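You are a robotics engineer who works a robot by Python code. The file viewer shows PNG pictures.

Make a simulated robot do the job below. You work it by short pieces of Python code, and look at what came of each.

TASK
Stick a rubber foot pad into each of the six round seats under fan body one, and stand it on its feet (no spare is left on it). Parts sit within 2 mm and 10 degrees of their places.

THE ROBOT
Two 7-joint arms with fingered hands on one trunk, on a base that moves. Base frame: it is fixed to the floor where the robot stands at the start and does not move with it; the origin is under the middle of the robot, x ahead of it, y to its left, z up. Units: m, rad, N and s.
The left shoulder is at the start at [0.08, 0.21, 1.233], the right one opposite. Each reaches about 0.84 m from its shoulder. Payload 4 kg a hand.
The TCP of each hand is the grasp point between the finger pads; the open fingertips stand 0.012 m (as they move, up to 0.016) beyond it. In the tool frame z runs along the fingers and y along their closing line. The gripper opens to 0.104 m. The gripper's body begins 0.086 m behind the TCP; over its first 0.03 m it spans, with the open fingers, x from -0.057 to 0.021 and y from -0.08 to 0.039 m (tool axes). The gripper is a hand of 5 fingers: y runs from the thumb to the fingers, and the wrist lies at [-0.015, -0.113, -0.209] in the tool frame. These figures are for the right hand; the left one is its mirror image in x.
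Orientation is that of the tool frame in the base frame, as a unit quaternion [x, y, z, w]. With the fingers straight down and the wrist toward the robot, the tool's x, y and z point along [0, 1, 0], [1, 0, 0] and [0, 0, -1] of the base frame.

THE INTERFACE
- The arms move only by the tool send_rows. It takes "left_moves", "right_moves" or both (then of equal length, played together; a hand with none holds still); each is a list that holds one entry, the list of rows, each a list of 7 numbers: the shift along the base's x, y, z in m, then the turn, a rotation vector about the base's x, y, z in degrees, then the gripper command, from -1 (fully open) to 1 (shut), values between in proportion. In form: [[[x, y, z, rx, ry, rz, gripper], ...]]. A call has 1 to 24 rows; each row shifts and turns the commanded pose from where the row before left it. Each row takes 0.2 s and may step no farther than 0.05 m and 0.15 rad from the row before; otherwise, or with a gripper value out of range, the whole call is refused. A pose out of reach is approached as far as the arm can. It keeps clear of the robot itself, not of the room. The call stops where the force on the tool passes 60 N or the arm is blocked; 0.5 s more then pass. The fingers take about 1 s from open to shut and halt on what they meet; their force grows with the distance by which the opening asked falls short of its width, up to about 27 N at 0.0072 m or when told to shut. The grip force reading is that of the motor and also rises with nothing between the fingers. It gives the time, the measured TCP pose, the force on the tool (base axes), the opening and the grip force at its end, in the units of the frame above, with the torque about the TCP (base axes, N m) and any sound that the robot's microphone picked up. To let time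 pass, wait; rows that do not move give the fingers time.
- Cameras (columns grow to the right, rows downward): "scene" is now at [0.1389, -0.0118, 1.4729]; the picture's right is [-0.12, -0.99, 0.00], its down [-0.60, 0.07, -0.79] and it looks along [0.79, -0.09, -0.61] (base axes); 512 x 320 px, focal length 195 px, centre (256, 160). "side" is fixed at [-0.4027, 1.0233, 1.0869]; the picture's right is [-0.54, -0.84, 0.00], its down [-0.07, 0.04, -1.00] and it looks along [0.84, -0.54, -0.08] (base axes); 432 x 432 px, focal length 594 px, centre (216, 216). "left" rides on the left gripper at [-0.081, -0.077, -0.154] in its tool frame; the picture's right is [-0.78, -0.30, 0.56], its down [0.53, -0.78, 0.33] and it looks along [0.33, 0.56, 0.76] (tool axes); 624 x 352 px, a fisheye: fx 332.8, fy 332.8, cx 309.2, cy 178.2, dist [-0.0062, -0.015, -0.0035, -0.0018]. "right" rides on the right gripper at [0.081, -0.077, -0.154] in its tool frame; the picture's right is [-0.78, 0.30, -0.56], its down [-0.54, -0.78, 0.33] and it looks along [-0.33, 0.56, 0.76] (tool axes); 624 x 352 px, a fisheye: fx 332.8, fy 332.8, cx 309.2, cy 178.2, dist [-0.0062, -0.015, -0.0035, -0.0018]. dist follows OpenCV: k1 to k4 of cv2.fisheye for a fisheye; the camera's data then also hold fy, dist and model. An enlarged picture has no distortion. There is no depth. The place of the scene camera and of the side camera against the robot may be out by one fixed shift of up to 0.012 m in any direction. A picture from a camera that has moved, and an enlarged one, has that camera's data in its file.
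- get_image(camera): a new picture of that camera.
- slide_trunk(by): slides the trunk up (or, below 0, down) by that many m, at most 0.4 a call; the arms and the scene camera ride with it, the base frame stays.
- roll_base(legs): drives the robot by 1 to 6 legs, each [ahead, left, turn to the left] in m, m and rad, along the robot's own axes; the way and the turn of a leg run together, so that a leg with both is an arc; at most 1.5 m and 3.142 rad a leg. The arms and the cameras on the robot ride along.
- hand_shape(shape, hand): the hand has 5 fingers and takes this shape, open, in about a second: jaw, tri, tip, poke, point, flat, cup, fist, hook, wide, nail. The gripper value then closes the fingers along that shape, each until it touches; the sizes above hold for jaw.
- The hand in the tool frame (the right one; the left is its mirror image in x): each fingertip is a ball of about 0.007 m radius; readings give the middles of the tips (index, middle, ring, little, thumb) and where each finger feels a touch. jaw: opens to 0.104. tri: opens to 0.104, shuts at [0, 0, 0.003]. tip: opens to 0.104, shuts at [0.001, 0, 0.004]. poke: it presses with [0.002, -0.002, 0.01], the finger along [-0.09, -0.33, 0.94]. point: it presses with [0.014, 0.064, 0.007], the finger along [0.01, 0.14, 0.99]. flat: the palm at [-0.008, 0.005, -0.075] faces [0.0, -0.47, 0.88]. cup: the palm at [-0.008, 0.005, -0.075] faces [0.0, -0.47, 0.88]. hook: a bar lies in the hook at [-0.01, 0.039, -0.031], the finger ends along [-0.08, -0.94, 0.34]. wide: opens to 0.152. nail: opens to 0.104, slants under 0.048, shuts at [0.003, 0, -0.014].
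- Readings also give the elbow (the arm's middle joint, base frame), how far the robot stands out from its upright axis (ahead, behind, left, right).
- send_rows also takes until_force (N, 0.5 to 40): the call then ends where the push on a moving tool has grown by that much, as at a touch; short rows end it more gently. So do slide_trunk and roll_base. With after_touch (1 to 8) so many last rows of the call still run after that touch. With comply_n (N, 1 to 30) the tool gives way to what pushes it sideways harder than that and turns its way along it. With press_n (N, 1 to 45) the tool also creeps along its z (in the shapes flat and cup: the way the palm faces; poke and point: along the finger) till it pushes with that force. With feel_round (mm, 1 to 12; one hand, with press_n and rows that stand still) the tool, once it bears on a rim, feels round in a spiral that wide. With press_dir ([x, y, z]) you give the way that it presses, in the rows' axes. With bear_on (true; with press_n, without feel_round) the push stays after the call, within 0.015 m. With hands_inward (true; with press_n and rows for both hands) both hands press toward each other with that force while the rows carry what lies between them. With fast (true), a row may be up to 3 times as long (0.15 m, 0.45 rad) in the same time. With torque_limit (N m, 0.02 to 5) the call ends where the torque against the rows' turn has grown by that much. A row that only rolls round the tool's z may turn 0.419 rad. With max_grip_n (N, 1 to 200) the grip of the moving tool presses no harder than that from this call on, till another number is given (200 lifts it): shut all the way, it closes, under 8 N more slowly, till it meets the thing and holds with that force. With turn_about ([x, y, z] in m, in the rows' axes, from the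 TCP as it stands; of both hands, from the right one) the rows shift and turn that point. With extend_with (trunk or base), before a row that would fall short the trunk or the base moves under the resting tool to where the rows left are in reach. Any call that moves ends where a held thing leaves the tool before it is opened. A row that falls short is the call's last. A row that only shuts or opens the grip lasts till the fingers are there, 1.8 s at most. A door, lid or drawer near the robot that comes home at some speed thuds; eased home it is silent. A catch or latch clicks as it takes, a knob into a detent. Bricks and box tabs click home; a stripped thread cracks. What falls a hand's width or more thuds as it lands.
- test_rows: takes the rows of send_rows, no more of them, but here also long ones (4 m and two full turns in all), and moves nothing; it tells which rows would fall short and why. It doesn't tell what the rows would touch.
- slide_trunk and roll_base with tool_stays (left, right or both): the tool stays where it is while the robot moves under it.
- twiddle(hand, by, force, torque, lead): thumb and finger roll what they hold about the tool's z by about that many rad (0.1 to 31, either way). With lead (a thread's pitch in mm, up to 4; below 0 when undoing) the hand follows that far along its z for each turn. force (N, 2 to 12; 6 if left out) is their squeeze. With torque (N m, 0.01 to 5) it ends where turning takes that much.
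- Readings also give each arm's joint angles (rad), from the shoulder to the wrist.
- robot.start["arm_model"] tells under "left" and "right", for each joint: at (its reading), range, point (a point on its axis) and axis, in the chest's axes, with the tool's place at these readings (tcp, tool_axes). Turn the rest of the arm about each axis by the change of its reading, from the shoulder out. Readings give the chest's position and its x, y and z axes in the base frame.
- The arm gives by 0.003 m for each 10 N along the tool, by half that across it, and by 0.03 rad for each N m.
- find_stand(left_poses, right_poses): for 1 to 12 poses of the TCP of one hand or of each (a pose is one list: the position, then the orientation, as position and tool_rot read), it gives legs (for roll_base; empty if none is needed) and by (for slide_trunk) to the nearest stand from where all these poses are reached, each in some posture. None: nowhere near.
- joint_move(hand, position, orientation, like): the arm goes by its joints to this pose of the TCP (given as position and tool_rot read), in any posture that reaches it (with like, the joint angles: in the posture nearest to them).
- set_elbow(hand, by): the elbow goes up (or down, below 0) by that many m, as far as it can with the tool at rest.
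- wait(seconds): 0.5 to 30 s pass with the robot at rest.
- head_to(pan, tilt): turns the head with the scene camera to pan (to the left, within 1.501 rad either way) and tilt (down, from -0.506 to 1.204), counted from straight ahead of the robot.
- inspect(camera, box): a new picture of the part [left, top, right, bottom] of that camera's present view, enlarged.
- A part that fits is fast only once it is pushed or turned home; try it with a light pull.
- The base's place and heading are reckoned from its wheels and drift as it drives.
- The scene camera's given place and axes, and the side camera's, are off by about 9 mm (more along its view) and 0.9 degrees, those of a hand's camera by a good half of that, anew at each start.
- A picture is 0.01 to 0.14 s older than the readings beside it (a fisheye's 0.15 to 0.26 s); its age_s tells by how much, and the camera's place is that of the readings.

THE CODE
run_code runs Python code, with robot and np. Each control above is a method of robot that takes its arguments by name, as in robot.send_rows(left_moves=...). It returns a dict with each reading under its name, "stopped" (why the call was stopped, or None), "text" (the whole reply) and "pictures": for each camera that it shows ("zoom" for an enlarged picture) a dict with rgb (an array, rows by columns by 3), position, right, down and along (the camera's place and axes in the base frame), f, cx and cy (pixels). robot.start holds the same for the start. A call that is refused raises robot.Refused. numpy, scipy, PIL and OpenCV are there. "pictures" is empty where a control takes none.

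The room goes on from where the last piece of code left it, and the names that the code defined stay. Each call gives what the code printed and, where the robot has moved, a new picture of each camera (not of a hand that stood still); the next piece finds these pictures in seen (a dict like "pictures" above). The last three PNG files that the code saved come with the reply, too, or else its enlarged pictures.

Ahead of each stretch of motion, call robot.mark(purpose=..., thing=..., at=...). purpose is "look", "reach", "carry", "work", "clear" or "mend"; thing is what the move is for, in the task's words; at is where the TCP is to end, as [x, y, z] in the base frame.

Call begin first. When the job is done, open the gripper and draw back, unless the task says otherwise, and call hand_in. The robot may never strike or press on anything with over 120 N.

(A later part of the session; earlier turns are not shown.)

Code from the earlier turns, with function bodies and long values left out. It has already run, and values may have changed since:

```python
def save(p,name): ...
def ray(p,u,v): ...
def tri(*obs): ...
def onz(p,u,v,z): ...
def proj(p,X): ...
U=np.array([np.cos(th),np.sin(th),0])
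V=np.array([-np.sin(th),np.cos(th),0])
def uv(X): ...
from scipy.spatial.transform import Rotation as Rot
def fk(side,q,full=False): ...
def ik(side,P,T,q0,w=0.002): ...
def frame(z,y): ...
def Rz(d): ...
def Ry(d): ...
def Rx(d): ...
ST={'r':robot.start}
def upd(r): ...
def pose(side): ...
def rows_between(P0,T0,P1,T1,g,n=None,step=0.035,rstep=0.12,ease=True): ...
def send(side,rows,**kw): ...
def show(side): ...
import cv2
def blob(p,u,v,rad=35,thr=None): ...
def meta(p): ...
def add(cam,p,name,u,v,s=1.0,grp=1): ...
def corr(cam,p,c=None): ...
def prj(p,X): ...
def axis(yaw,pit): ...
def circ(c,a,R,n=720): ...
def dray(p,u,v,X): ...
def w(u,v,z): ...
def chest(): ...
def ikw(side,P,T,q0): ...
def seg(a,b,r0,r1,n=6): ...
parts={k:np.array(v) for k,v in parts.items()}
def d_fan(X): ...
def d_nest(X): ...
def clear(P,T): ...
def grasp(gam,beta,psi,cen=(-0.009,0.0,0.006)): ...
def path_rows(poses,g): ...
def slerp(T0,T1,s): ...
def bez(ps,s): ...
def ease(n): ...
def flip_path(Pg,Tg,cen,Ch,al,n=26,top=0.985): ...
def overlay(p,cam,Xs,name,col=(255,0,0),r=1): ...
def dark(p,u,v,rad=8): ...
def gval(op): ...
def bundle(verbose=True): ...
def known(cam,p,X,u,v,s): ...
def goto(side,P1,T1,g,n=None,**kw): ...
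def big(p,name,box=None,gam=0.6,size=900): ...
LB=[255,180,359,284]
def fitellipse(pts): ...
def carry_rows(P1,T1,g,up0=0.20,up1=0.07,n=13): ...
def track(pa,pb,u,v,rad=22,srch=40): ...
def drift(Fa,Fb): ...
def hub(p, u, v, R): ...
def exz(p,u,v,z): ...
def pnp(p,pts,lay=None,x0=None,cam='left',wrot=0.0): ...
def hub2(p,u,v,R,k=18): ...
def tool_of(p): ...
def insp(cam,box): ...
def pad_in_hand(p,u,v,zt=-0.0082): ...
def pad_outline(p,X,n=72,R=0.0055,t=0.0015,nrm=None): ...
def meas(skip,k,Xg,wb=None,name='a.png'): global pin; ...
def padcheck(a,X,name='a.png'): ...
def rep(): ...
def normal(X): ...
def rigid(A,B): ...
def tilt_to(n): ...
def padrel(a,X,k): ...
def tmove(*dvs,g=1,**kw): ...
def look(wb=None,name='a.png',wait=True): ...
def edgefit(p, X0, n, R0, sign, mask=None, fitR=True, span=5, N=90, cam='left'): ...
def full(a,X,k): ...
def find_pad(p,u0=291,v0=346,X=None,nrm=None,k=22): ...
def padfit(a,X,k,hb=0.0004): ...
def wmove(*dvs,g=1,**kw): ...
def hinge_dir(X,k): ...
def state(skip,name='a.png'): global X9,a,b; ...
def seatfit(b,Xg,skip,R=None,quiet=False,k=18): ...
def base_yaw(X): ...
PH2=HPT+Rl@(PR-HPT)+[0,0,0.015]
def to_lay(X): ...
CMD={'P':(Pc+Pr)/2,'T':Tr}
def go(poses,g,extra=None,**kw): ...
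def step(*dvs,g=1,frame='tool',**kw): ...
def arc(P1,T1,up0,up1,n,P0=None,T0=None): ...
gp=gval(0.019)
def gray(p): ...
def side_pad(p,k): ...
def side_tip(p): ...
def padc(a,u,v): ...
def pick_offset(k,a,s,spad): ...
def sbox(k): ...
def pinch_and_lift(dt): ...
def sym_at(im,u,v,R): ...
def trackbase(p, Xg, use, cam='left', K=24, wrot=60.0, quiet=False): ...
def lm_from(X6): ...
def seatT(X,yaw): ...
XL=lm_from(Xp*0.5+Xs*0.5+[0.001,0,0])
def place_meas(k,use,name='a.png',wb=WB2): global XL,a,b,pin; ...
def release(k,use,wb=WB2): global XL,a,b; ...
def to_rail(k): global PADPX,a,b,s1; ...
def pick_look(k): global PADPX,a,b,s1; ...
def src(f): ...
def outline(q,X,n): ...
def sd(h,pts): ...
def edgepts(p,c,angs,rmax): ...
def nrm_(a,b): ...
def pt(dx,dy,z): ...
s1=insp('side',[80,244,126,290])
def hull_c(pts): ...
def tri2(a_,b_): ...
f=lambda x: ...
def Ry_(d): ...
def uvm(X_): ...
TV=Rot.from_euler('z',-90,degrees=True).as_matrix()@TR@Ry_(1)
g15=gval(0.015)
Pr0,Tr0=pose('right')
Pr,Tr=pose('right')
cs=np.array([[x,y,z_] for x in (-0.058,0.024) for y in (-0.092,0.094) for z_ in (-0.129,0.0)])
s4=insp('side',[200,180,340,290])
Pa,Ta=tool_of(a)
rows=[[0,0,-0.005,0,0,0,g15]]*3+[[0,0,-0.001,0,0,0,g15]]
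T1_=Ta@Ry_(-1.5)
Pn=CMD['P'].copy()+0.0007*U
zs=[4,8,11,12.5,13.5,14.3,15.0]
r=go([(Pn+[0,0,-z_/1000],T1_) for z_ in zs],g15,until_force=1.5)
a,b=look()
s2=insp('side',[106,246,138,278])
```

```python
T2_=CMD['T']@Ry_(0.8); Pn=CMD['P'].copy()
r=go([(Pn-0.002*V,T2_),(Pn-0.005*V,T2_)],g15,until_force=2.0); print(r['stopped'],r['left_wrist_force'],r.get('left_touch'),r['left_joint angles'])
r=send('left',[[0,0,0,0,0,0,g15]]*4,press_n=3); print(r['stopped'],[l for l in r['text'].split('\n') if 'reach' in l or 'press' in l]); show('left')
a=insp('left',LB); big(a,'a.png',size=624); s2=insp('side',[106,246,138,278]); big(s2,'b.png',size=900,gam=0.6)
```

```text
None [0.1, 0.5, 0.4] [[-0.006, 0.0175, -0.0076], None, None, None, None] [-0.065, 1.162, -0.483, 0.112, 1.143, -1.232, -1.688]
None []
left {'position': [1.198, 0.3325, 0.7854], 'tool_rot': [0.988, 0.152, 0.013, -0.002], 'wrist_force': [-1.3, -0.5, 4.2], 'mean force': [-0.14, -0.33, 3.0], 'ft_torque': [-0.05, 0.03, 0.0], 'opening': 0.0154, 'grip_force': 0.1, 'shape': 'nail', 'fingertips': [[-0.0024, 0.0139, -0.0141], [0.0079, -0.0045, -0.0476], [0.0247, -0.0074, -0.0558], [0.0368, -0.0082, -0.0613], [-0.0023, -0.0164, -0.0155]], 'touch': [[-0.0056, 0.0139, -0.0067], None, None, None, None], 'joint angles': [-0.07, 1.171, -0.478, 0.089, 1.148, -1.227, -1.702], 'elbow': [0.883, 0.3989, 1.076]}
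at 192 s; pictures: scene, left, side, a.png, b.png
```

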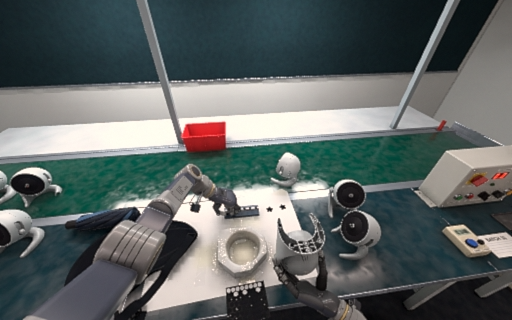

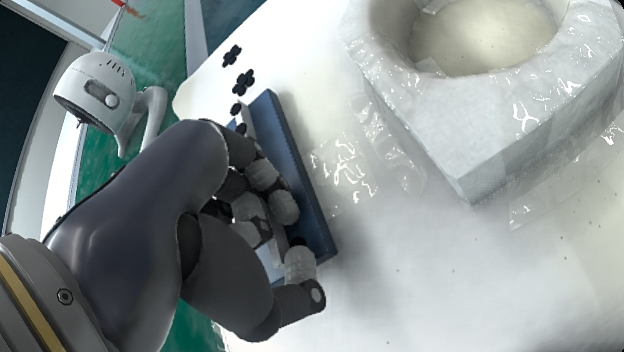

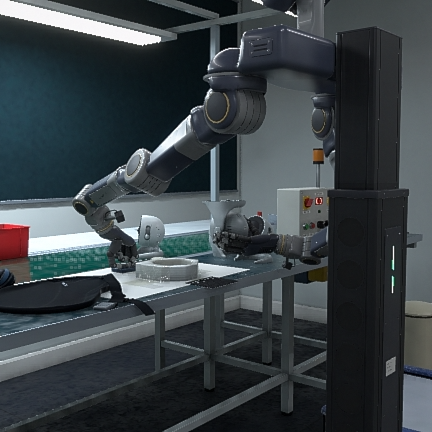

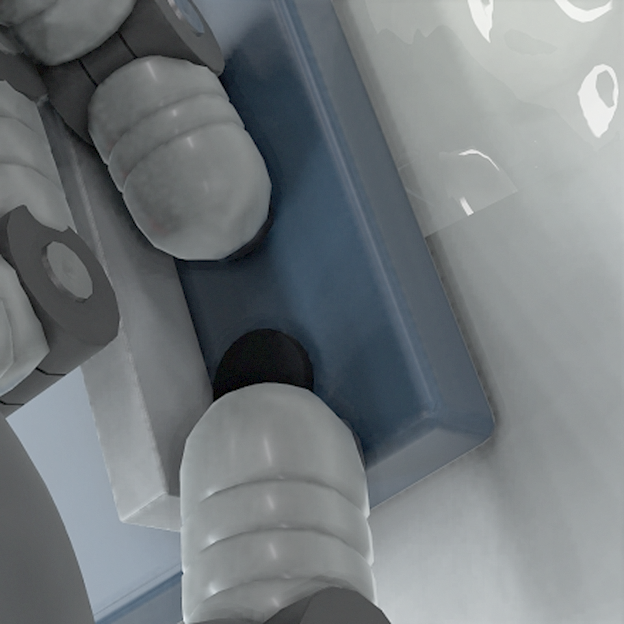

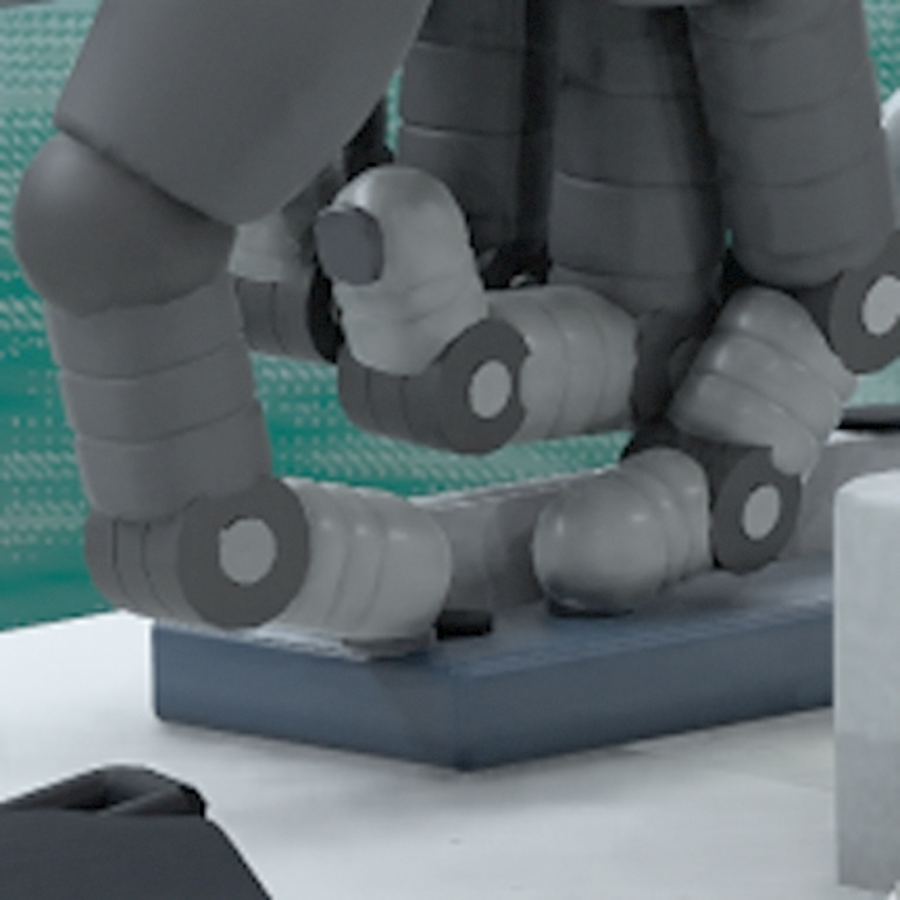

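```python
r=send('left',[[0,0,0,0,0,0,1]],press_n=3,max_grip_n=5); print(r['stopped']); show('left')
a,b=look(); s2=insp('side',[106,246,138,278]); big(s2,'b.png',size=900,gam=0.6); show('left')
```

```text
None
left {'position': [1.1984, 0.333, 0.7859], 'tool_rot': [0.988, 0.152, 0.013, -0.003], 'wrist_force': [0.6, -1.1, 1.7], 'ft_torque': [0.0, 0.01, -0.01], 'opening': 0.0053, 'grip_force': 4.9, 'shape': 'nail', 'fingertips': [[-0.0038, 0.0093, -0.0136], [0.0079, -0.004, -0.0525], [0.0252, -0.0064, -0.0593], [0.0363, -0.0079, -0.0648], [-0.0023, -0.0115, -0.0163]], 'touch': [[-0.0057, 0.007, -0.0067], None, None, None, [-0.0047, -0.0068, -0.0079]], 'joint angles': [-0.07, 1.171, -0.478, 0.091, 1.145, -1.229, -1.696], 'elbow': [0.883, 0.3989, 1.076]}
left {'position': [1.1977, 0.3346, 0.7861], 'tool_rot': [0.988, 0.153, 0.013, -0.002], 'wrist_force': [1.1, -1.8, 3.1], 'mean force': [0.47, -1.23, 2.41], 'ft_torque': [-0.04, 0.02, 0.03], 'opening': 0.0052, 'grip_force': 4.7, 'shape': 'nail', 'fingertips': [[-0.0036, 0.008, -0.0129], [0.0083, -0.0029, -0.0549], [0.0242, -0.0074, -0.0633], [0.0365, -0.009, -0.0679], [-0.0023, -0.0115, -0.0163]], 'touch': [[-0.0057, 0.007, -0.0072], None, None, None, [-0.0042, -0.0068, -0.0071]], 'joint angles': [-0.07, 1.171, -0.478, 0.093, 1.145, -1.229, -1.696], 'elbow': [0.883, 0.3989, 1.076]}
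at 194 s; pictures: scene, left, side, a.png, b.png
```

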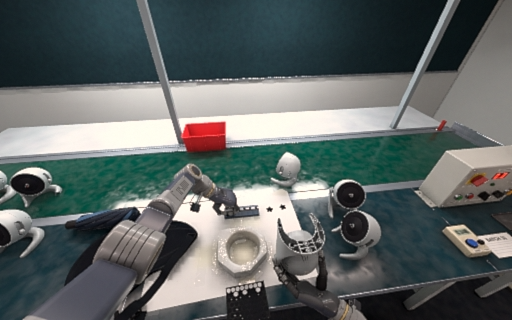

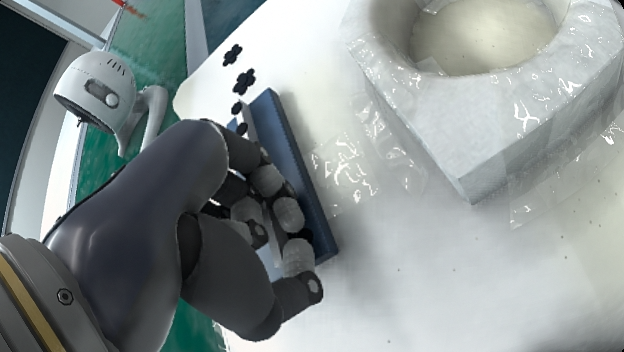

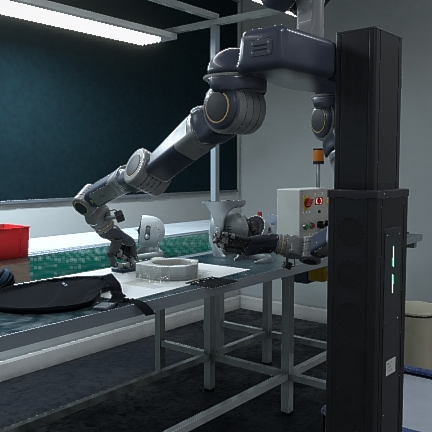

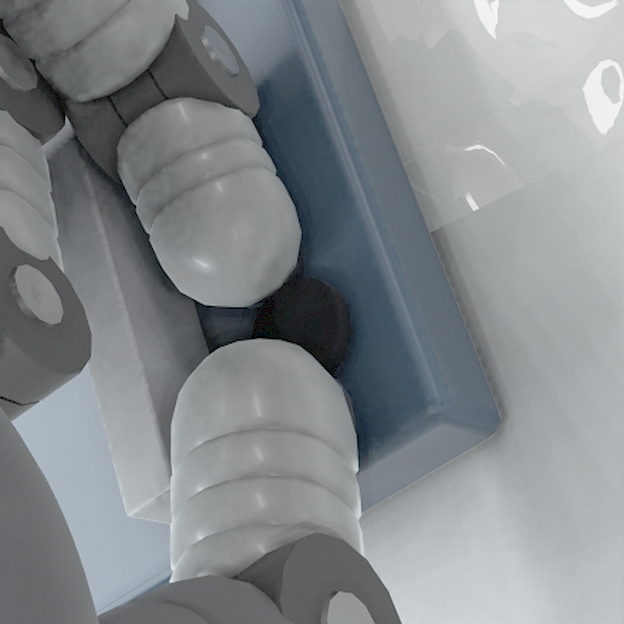

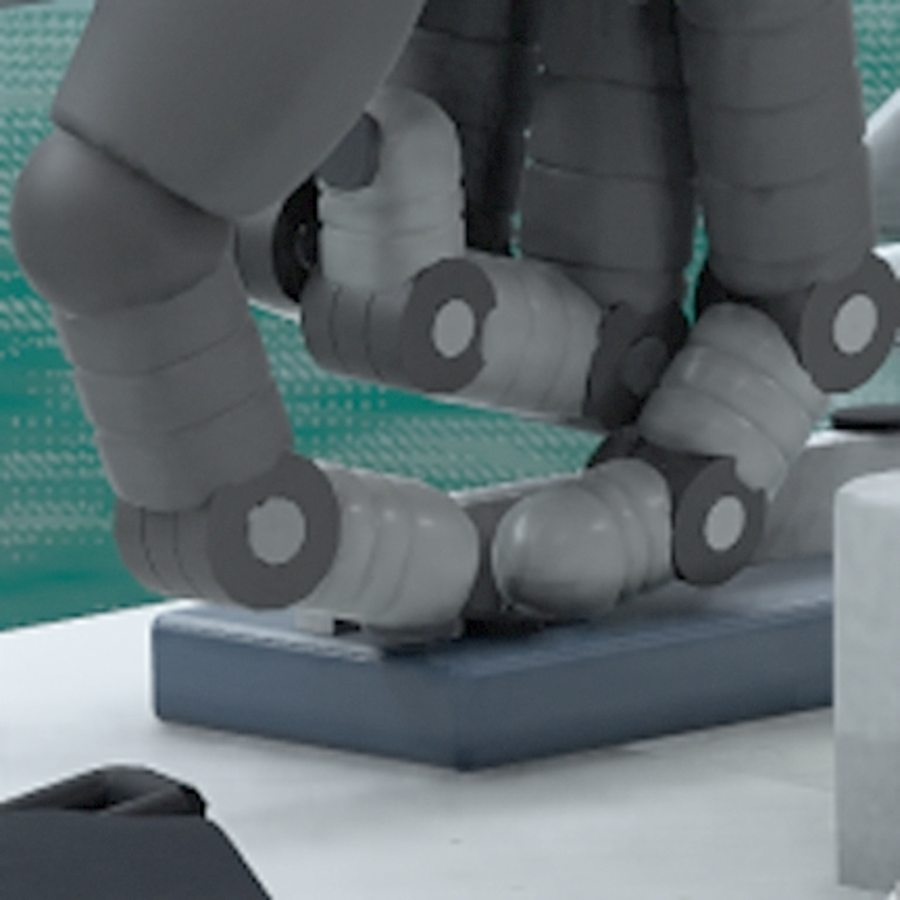

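```python
robot.mark(purpose='carry',thing='rubber foot pad',at=[float(x) for x in CMD['P']+[0,0,0.03]])
step((0,0,-3),(0,0,-6))
a,b=look(); s2=insp('side',[106,246,138,278]); big(s2,'b.png',size=900,gam=0.6); show('left')
print(find_pad(a,302,335))
```

```text
left {'position': [1.1968, 0.3351, 0.7964], 'tool_rot': [0.988, 0.152, 0.012, -0.003], 'wrist_force': [0.9, -0.3, -0.2], 'mean force': [0.28, -0.14, 0.14], 'ft_torque': [-0.01, 0.01, 0.0], 'opening': 0.0045, 'grip_force': 2.8, 'shape': 'nail', 'fingertips': [[-0.0036, 0.008, -0.0129], [0.0083, -0.003, -0.0533], [0.025, -0.0053, -0.0626], [0.036, -0.0072, -0.0672], [-0.0037, -0.0122, -0.0155]], 'touch': [[-0.0033, 0.0023, -0.0068], None, None, None, [-0.0041, -0.0071, -0.008]], 'joint angles': [-0.044, 1.141, -0.49, 0.192, 1.127, -1.262, -1.641], 'elbow': [0.8787, 0.4033, 1.0665]}
(np.float64(298.0), np.float64(341.5), 0.61)
at 196 s; pictures: scene, left, side, a.png, b.png
```

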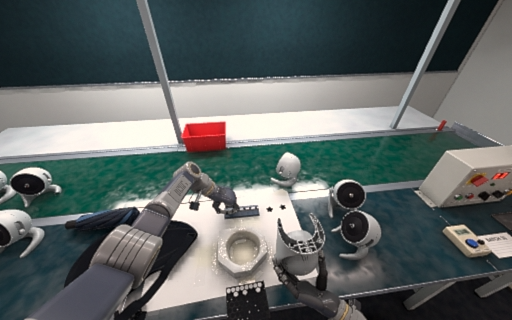

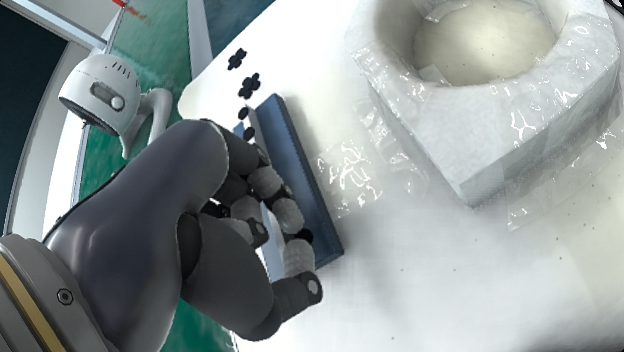

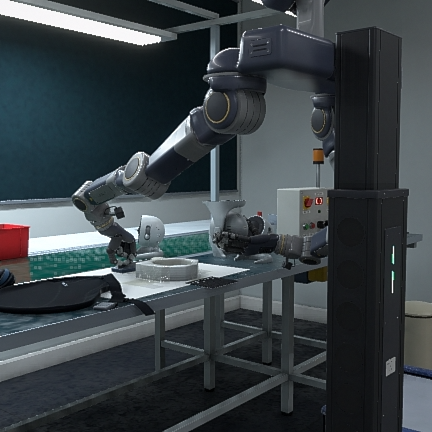

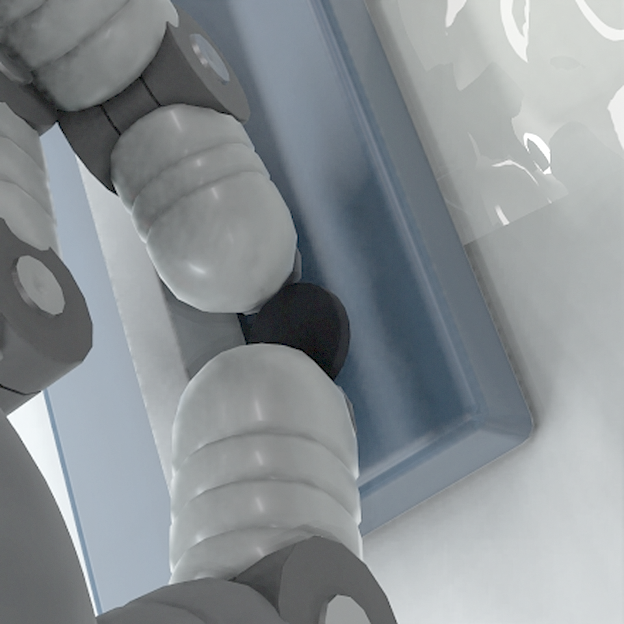

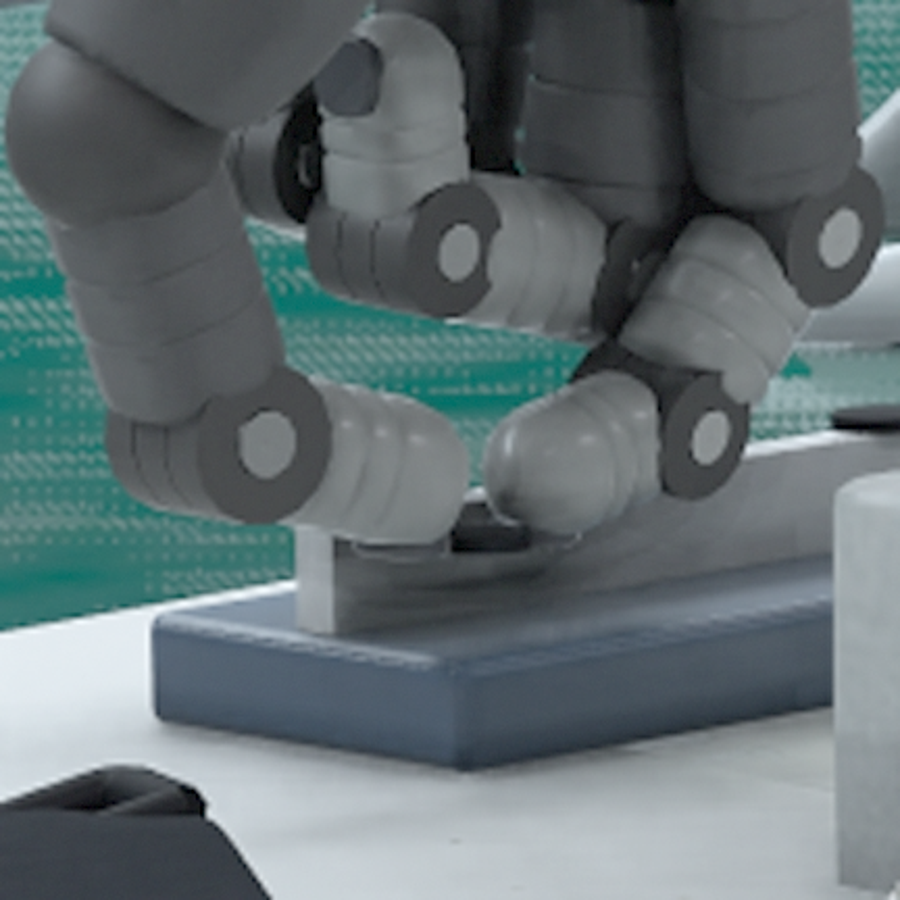

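```python
pin=pad_in_hand(a,298,341.5,-0.0072); ZT=-0.0072; print(pin)
Tk=seatT(XL,-85); P1=XL[5]+np.array([0,0,0.011])-Tk@pin
robot.mark(purpose='carry',thing='rubber foot pad',at=[float(x) for x in P1])
r=upd(robot.slide_trunk(by=0.022)); print(r['stopped'],r['chest position'],r['left_opening'])
Pl,Tl=pose('left'); CMD['P']=Pl+np.array([0.002,0,-0.001]); CMD['T']=Tl
print('right',pose('right')[0],Pr0,PH2)
ps=arc(P1,Tk,np.array([0,0,0.22]),np.array([0.01,0.01,0.08]),14)
for p,T_ in ps: print(uv(p))
print(robot.test_rows(left_moves=[path_rows([(CMD['P'],CMD['T'])]+ps,1)])['text'])
```

```text
[-0.0029 -0.004  -0.0072]
None [0.616, 0.1003, 1.229] 0.0045
right [1.0299 0.064  0.9341] [1.0309 0.0636 0.9344] [1.0315 0.0636 0.9364]
[ 1.244 -0.054  0.84 ]
[ 1.238 -0.063  0.885]
[ 1.227 -0.077  0.925]
[ 1.212 -0.097  0.959]
[ 1.193 -0.122  0.987]
[ 1.173 -0.149  1.01 ]
[ 1.152 -0.177  1.028]
[ 1.13  -0.206  1.04 ]
[ 1.109 -0.233  1.047]
[ 1.09  -0.258  1.049]
[ 1.073 -0.279  1.046]
[ 1.06  -0.295  1.038]
[ 1.052 -0.304  1.024]
[ 1.05  -0.306  1.015]
every row is in reach
left fingertips at the last pose, as now bent (base frame): [[1.09, 0.025, 1.03], [1.096, 0.04, 1.071], [1.11, 0.05, 1.079], [1.12, 0.056, 1.084], [1.082, 0.043, 1.032]]
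at 197 s; pictures: scene, right, left, side
```

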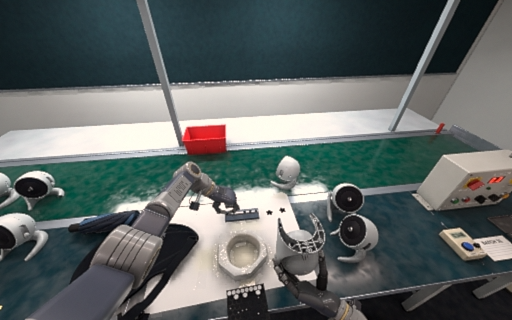

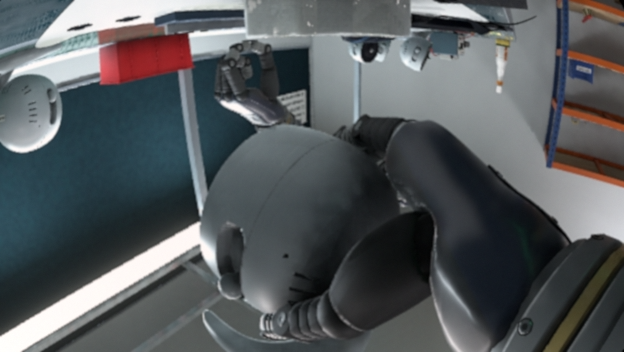

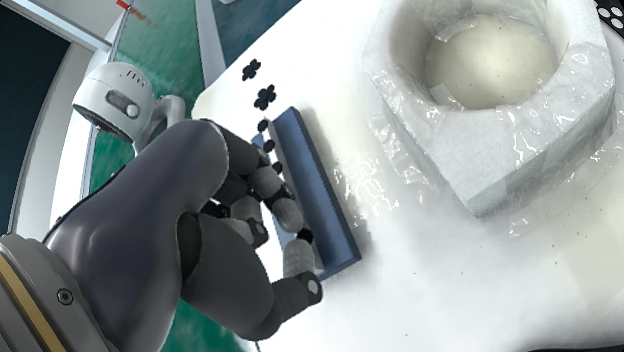

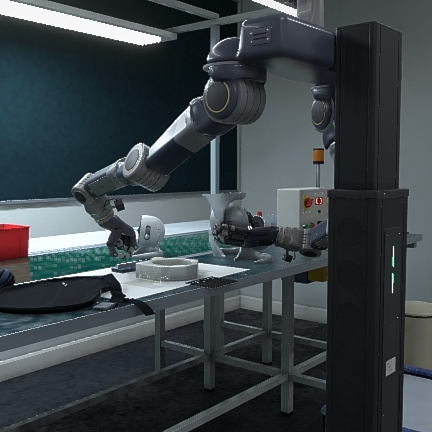

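```python
r=go(ps,1); print(r['stopped'],r['left_opening'])
d=place_meas(5,[2,3,4,5,6,7,8,9]); print(d)
```

```text
None 0.0046
used [2, 3, 4, 6, 7, 8] moved [ 1.2  0.7 -1.7] [-0.09  0.34 -0.22] res 0.41 n [ 0.023 -0.     1.   ]
need mm [ 4.52  0.92 14.31] pad px (298.5, 336.5, 0.61) top-bot [-0.52 -0.58] n in tool [ 0.005  0.009 -1.   ] F [-0.06, 0.32, -0.04]
[ 4.5223  0.9216 14.3119]
at 201 s; pictures: scene, left, side, a.png
```

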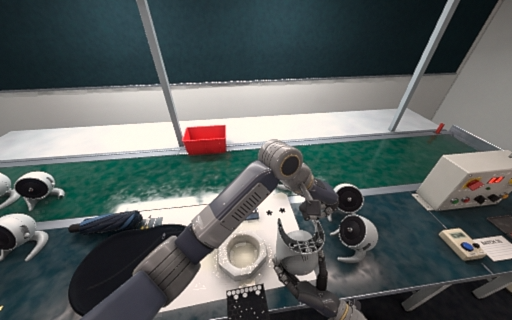

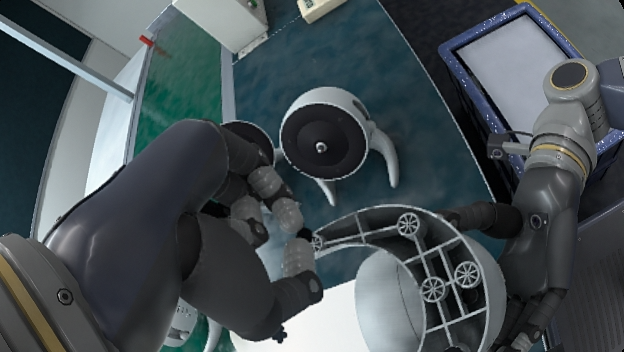

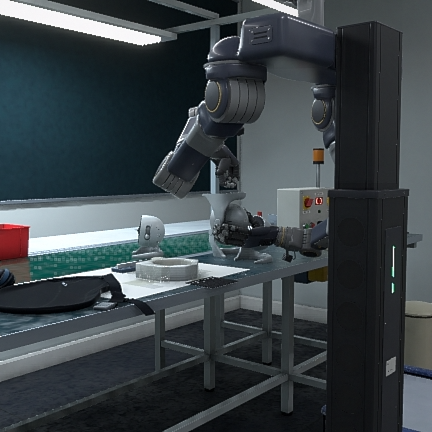

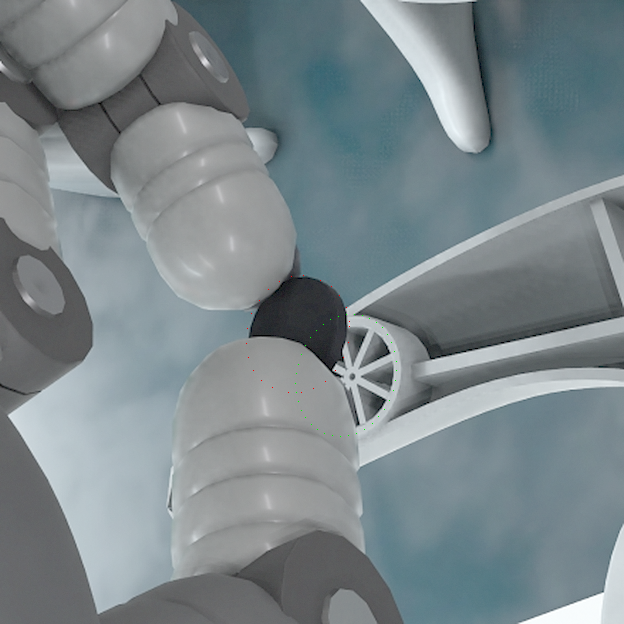

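```python
step((2.5,0.5,5),(2.0,0.4,4),(0,0,2))
d=place_meas(5,[2,3,4,6,7,8,9]); print(d)
```

```text
used [2, 3, 4, 6, 7, 8] moved [-0.7 -1.   2. ] [-0.24 -0.03  0.1 ] res 0.31 n [0.023 0.004 1.   ]
need mm [-2.12  0.97  2.4 ] pad px (298.0, 345.0, 0.7) top-bot [-0.28 -0.3 ] n in tool [ 0.005  0.004 -1.   ] F [-0.04, 0.09, 0.22]
[-2.1166  0.9653  2.3988]
at 202 s; pictures: scene, left, side, a.png
```

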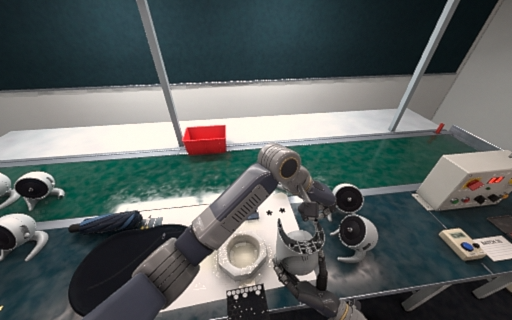

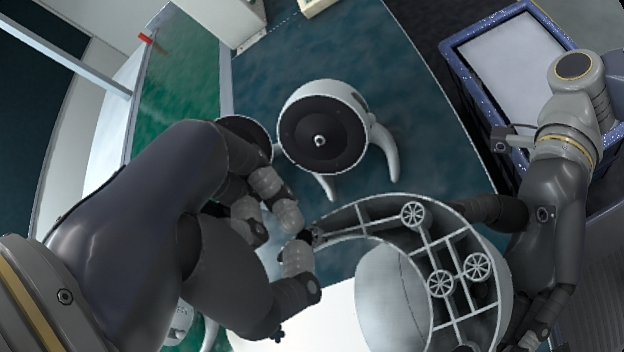

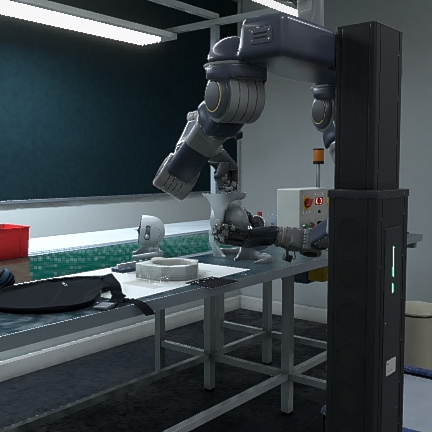

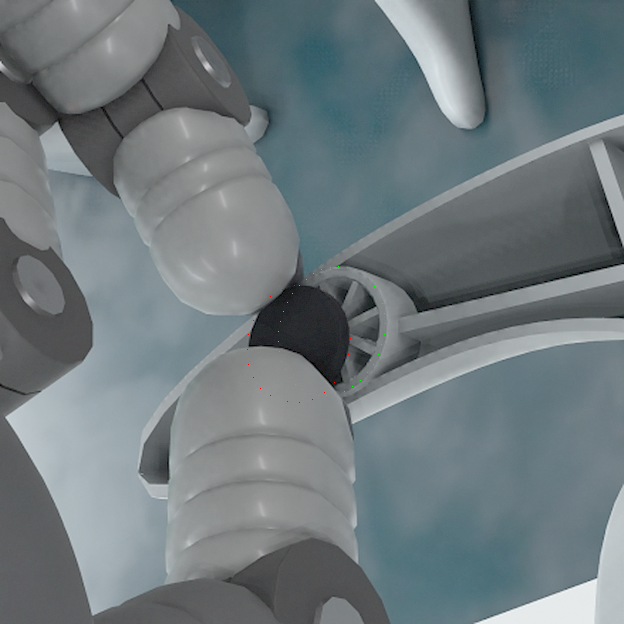

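```python
step((-1.8,0.8,0.7))
d=place_meas(5,[2,3,4,6,7,8,9]); print(d)
```

```text
used [2, 3, 4, 6, 7, 8] moved [ 0.2  1.8 -0.7] [-0.21  0.02 -0.03] res 0.28 n [0.023 0.008 1.   ]
need mm [ 0.26 -0.36  1.63] pad px (299.5, 345.0, 0.69) top-bot [-0.29 -0.27] n in tool [ 0.007  0.002 -1.   ] F [0.43, -0.05, -0.04]
[ 0.2566 -0.3597  1.6262]
at 203 s; pictures: scene, side, a.png
```

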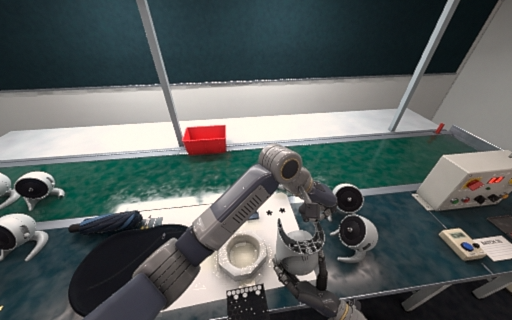

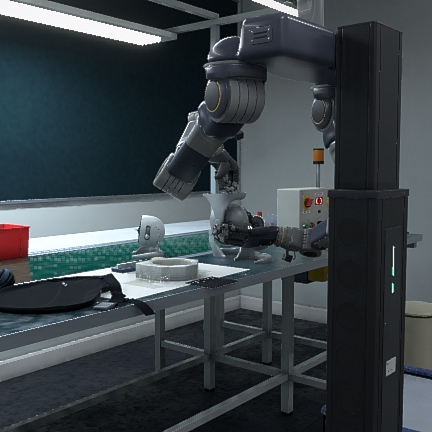

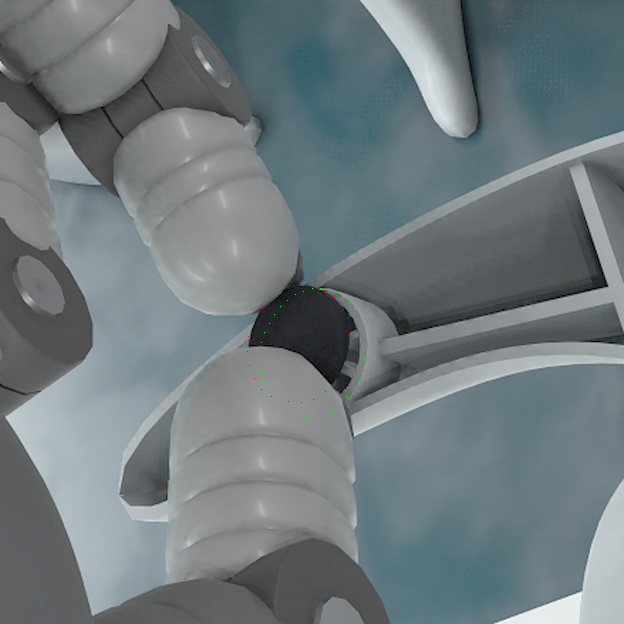

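```python
step((0.1,-0.2,0.5))
d=place_meas(5,[2,3,4,6,7,8,9],name='c.png'); print(d)
if np.hypot(d[0],d[1])<0.8 and d[2]<1.6:
    robot.mark(purpose='clear',thing='rubber foot pad',at=[float(x) for x in CMD['P']+[0,0,0.007]])
    print(release(5,[2,3,4,6,7,8,9]))
```

```text
used [2, 3, 4, 6, 7, 8] moved [-0.2 -0.4  0.2] [-0.11  0.09 -0.15] res 0.26 n [0.025 0.01  1.   ]
need mm [0.68 0.23 1.3 ] pad px (302.0, 341.5, 0.7) top-bot [0.1  0.67] n in tool [ 0.01   0.001 -1.   ] F [-0.24, -0.37, 0.39]
[0.6778 0.2312 1.3021]
used [2, 3, 4, 6, 7, 8] moved [-0.6 -0.4  0.4] [-0.06  0.15  0.27] res 0.25 n [0.027 0.011 1.   ]
pad-seat [0.25 0.84] (top [0.27 0.85] bot [0.23 0.82] coarse [0.19 0.88] ) seat in tool [-2.9 -4.5  2.3] tilt 1.67 px (344.1, 355.3)
(array([0.247 , 0.8371]), array([-2.9055, -4.5478,  2.3483]))
at 207 s; pictures: scene, left, side, c.png, a.png
```

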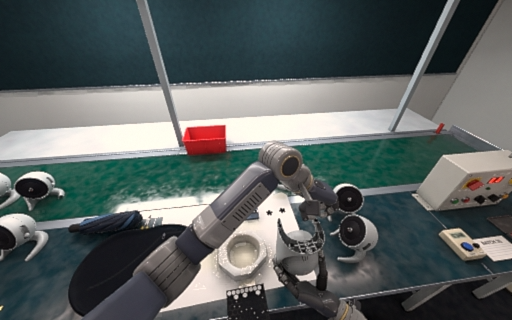

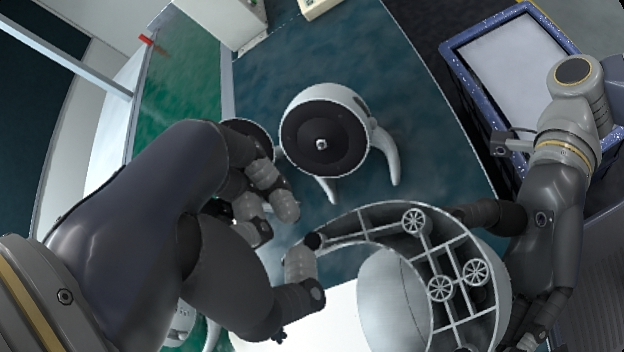

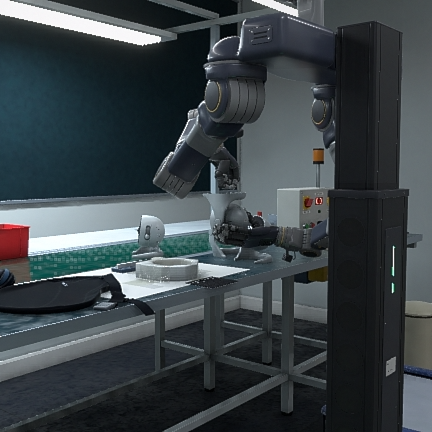

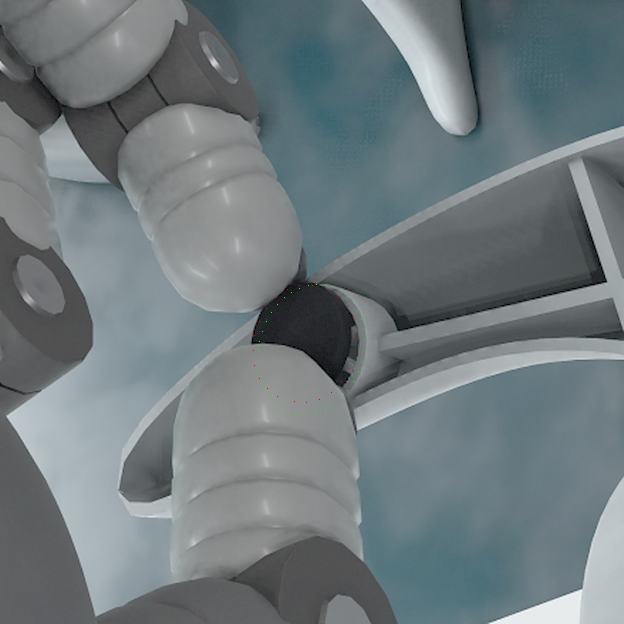

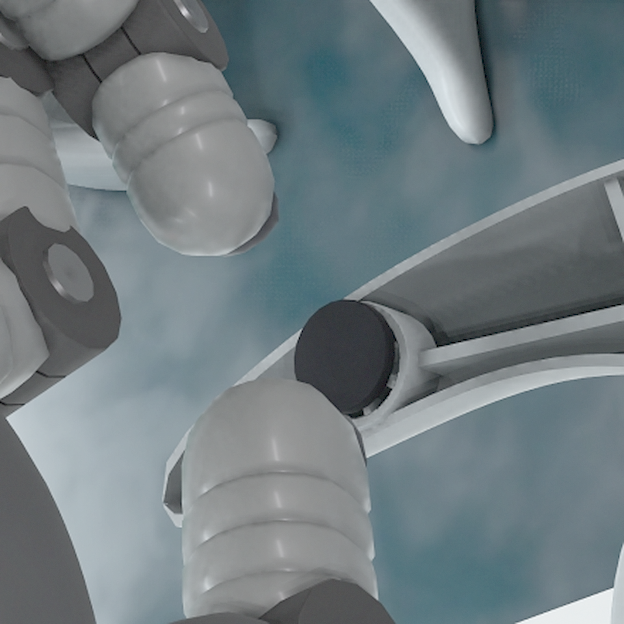

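```python
PICKC=np.array([1.2209,0.2995,0.7982]); PICKK=2
dt=to_rail(3); print(dt); show('left'); print(CMD['P'])
```

```text
need mm (tool) [-22.64 -17.07 -39.54] res [ 1.67  2.72  2.36 10.81  2.29] 0.53 (np.float64(326.0), np.float64(317.5))
[-22.572  -17.1069 -39.563 ]
left {'position': [1.2241, 0.2797, 0.8001], 'tool_rot': [0.589, 0.808, -0.002, -0.002], 'wrist_force': [-0.3, -0.3, 0.1], 'mean force': [-0.1, 0.48, -0.01], 'ft_torque': [0.0, 0.0, 0.02], 'opening': 0.0182, 'grip_force': 0.1, 'shape': 'nail', 'fingertips': [[-0.0033, 0.0169, -0.013], [0.009, -0.0045, -0.0477], [0.0246, -0.0078, -0.0557], [0.0361, -0.0075, -0.0611], [-0.0014, -0.0168, -0.0154]], 'joint angles': [-0.175, 0.817, -0.667, 0.799, 0.031, -1.007, 0.778], 'elbow': [0.8277, 0.3636, 1.0152]}
[1.2282 0.2774 0.7994]
at 211 s; pictures: scene, left, side, a.png, b.png
```

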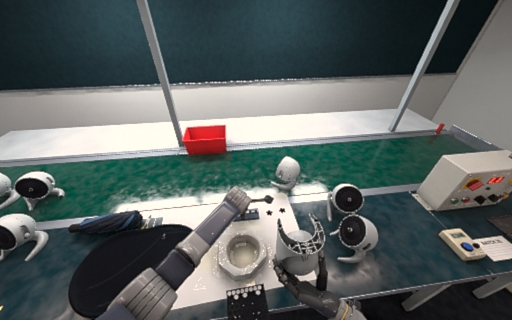

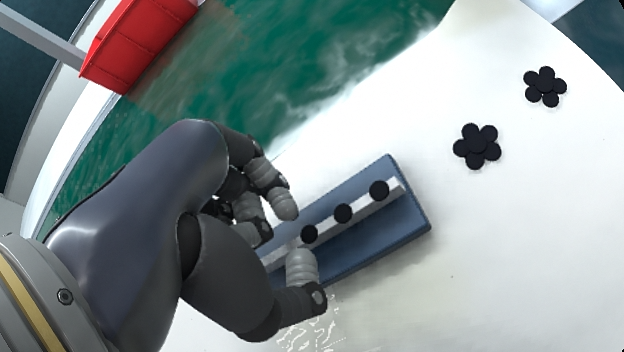

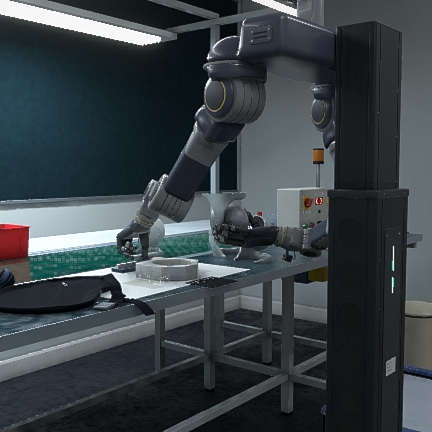

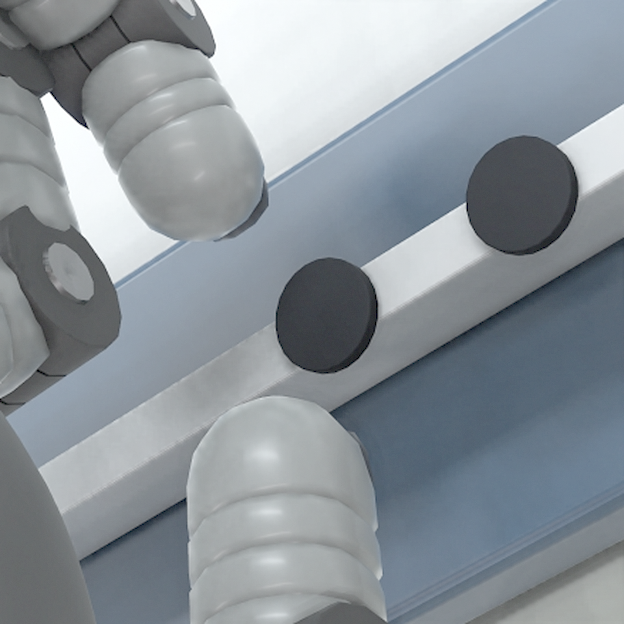

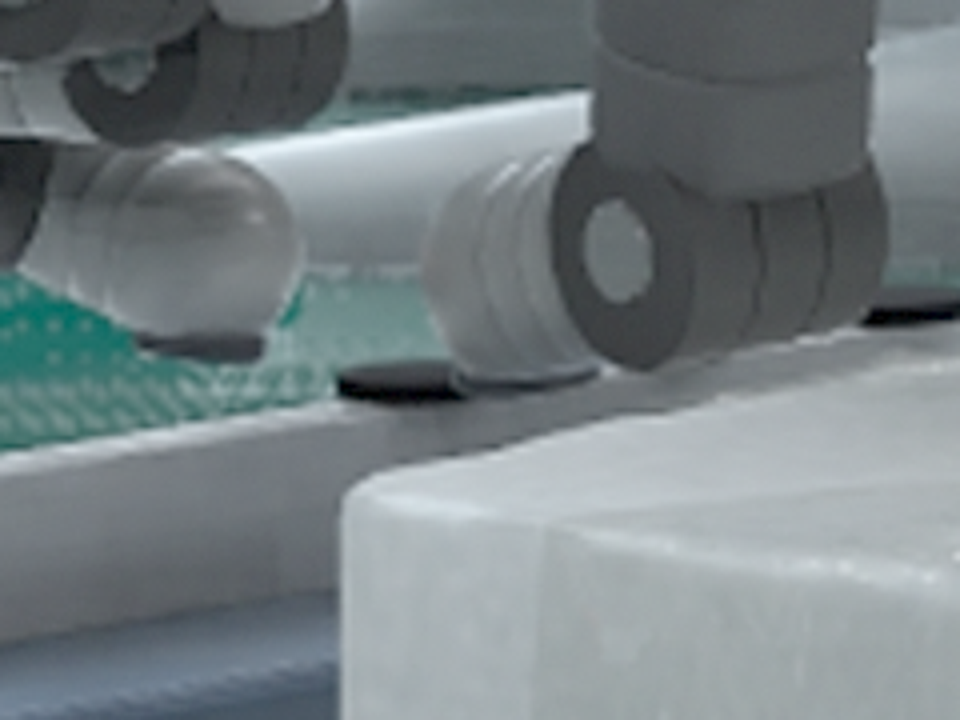

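```python
pp=pad_in_hand(a,326,317.5,-0.00525)*1000; tg=np.array([-2.8,-2.7,-8.3]); mv=pp-tg; print(pp,mv)
step(tuple(mv*[0.6,0.6,0.4]),tuple(mv*[0.4,0.4,0.6]),g=gp)
def pick_see(k):
    global a,b,s1
    a,b=look(); s1=insp('side',sbox(k)); big(s1,'b.png',(170,130,410,310),size=960)
    im=cv2.GaussianBlur(gray(a),(0,0),14)[270:400,250:350]; j,i=np.unravel_index(np.argmin(im),im.shape)
    u_,v_=padc(a,250+i,270+j); print('px',round(u_,1),round(v_,1),'at z=-8.3:',(pad_in_hand(a,u_,v_,-0.0083)*1000).round(2)); return u_,v_
pick_see(3); show('left')
```

```text
[-5.5715 -2.3947 -5.25  ] [-2.7715  0.3053  3.05  ]
px 278.7 339.2 at z=-8.3: [-1.61 -3.32 -8.3 ]
left {'position': [1.2264, 0.2779, 0.7969], 'tool_rot': [0.589, 0.808, -0.002, -0.002], 'wrist_force': [-0.4, -0.2, 0.2], 'mean force': [-0.17, -0.42, -0.19], 'ft_torque': [-0.04, 0.01, 0.0], 'opening': 0.0182, 'grip_force': 0.1, 'shape': 'nail', 'fingertips': [[-0.0033, 0.0169, -0.013], [0.009, -0.0045, -0.0477], [0.0246, -0.0078, -0.0557], [0.0361, -0.0075, -0.0611], [-0.0014, -0.0168, -0.0154]], 'joint angles': [-0.188, 0.826, -0.665, 0.775, 0.03, -0.995, 0.789], 'elbow': [0.8309, 0.3629, 1.0181]}
at 213 s; pictures: scene, left, side, a.png, b.png
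```

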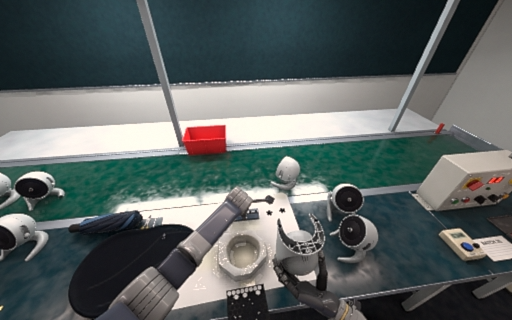

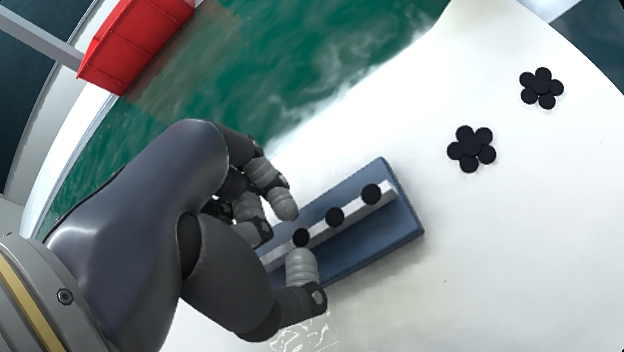

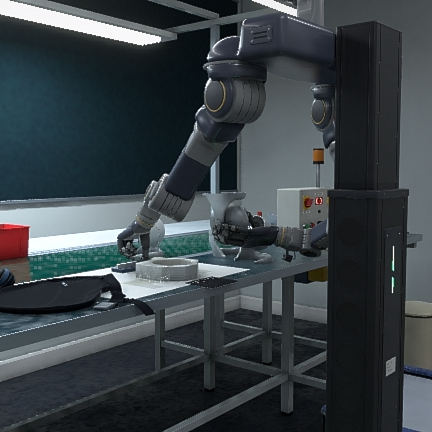

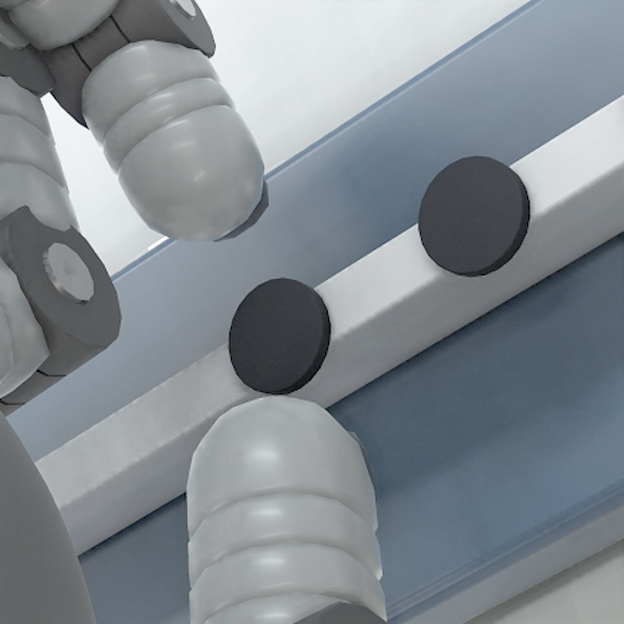

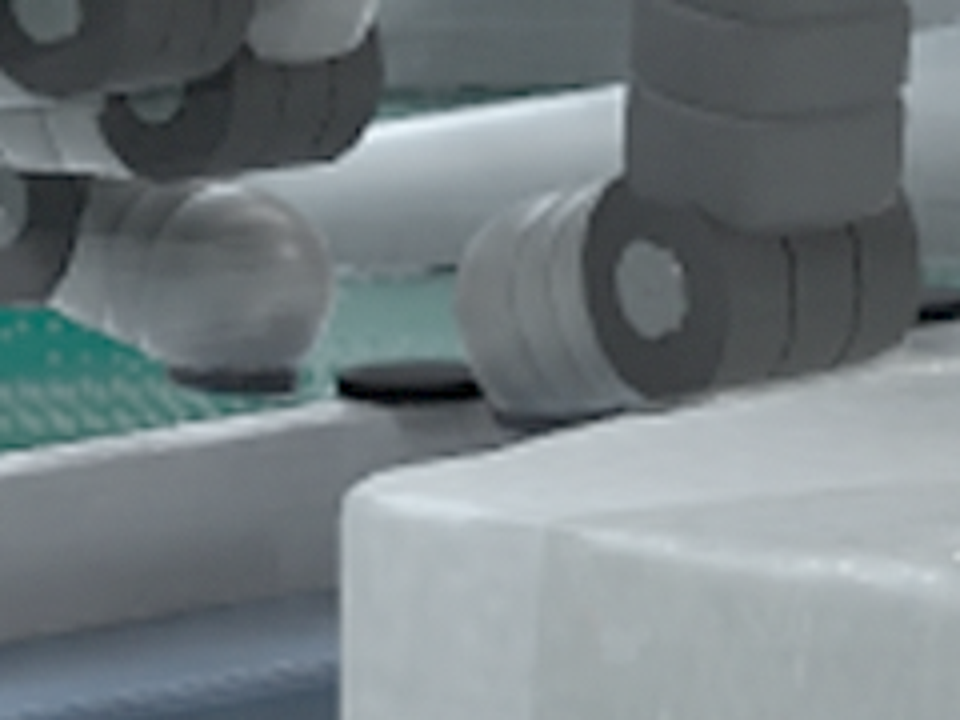

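```python
r=step((0,0,0),g=1,max_grip_n=4); print(r['left_opening'],r.get('left_touch'),r['left_fingertips'][0],r['left_fingertips'][4])
CP3=CMD['P'].copy()
if 0.0025<r['left_opening']<0.009:
    robot.mark(purpose='carry',thing='rubber foot pad',at=[float(x) for x in XL[3]])
    step((0,0,-3),(0,0,-6))
a,b=look(); s1=insp('side',sbox(3)); big(s1,'b.png',(170,60,410,310),size=960); show('left'); print(find_pad(a,295,340))
```

```text
0.0042 [[-0.0038, 0.0034, -0.0076], None, None, None, [-0.0028, -0.0077, -0.0077]] [-0.0037, 0.0078, -0.0129] [-0.0028, -0.0118, -0.0149]
left {'position': [1.227, 0.2769, 0.8069], 'tool_rot': [0.589, 0.808, -0.002, -0.002], 'wrist_force': [0.9, 0.4, 0.4], 'mean force': [0.01, 0.12, -0.39], 'ft_torque': [0.01, 0.03, 0.0], 'opening': 0.0022, 'grip_force': 3.0, 'shape': 'nail', 'fingertips': [[-0.0037, 0.0067, -0.0123], [0.0092, -0.003, -0.0541], [0.0252, -0.0039, -0.0608], [0.037, -0.0073, -0.0661], [-0.0028, -0.0118, -0.0149]], 'touch': [[-0.0059, 0.0025, -0.0068], None, None, None, [-0.0075, -0.0071, -0.0066]], 'joint angles': [-0.185, 0.829, -0.661, 0.799, 0.033, -1.021, 0.78], 'elbow': [0.8316, 0.3637, 1.017]}
(np.float64(312.0), np.float64(319.0), 0.15)
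at 216 s; pictures: scene, left, side, a.png, b.png
```

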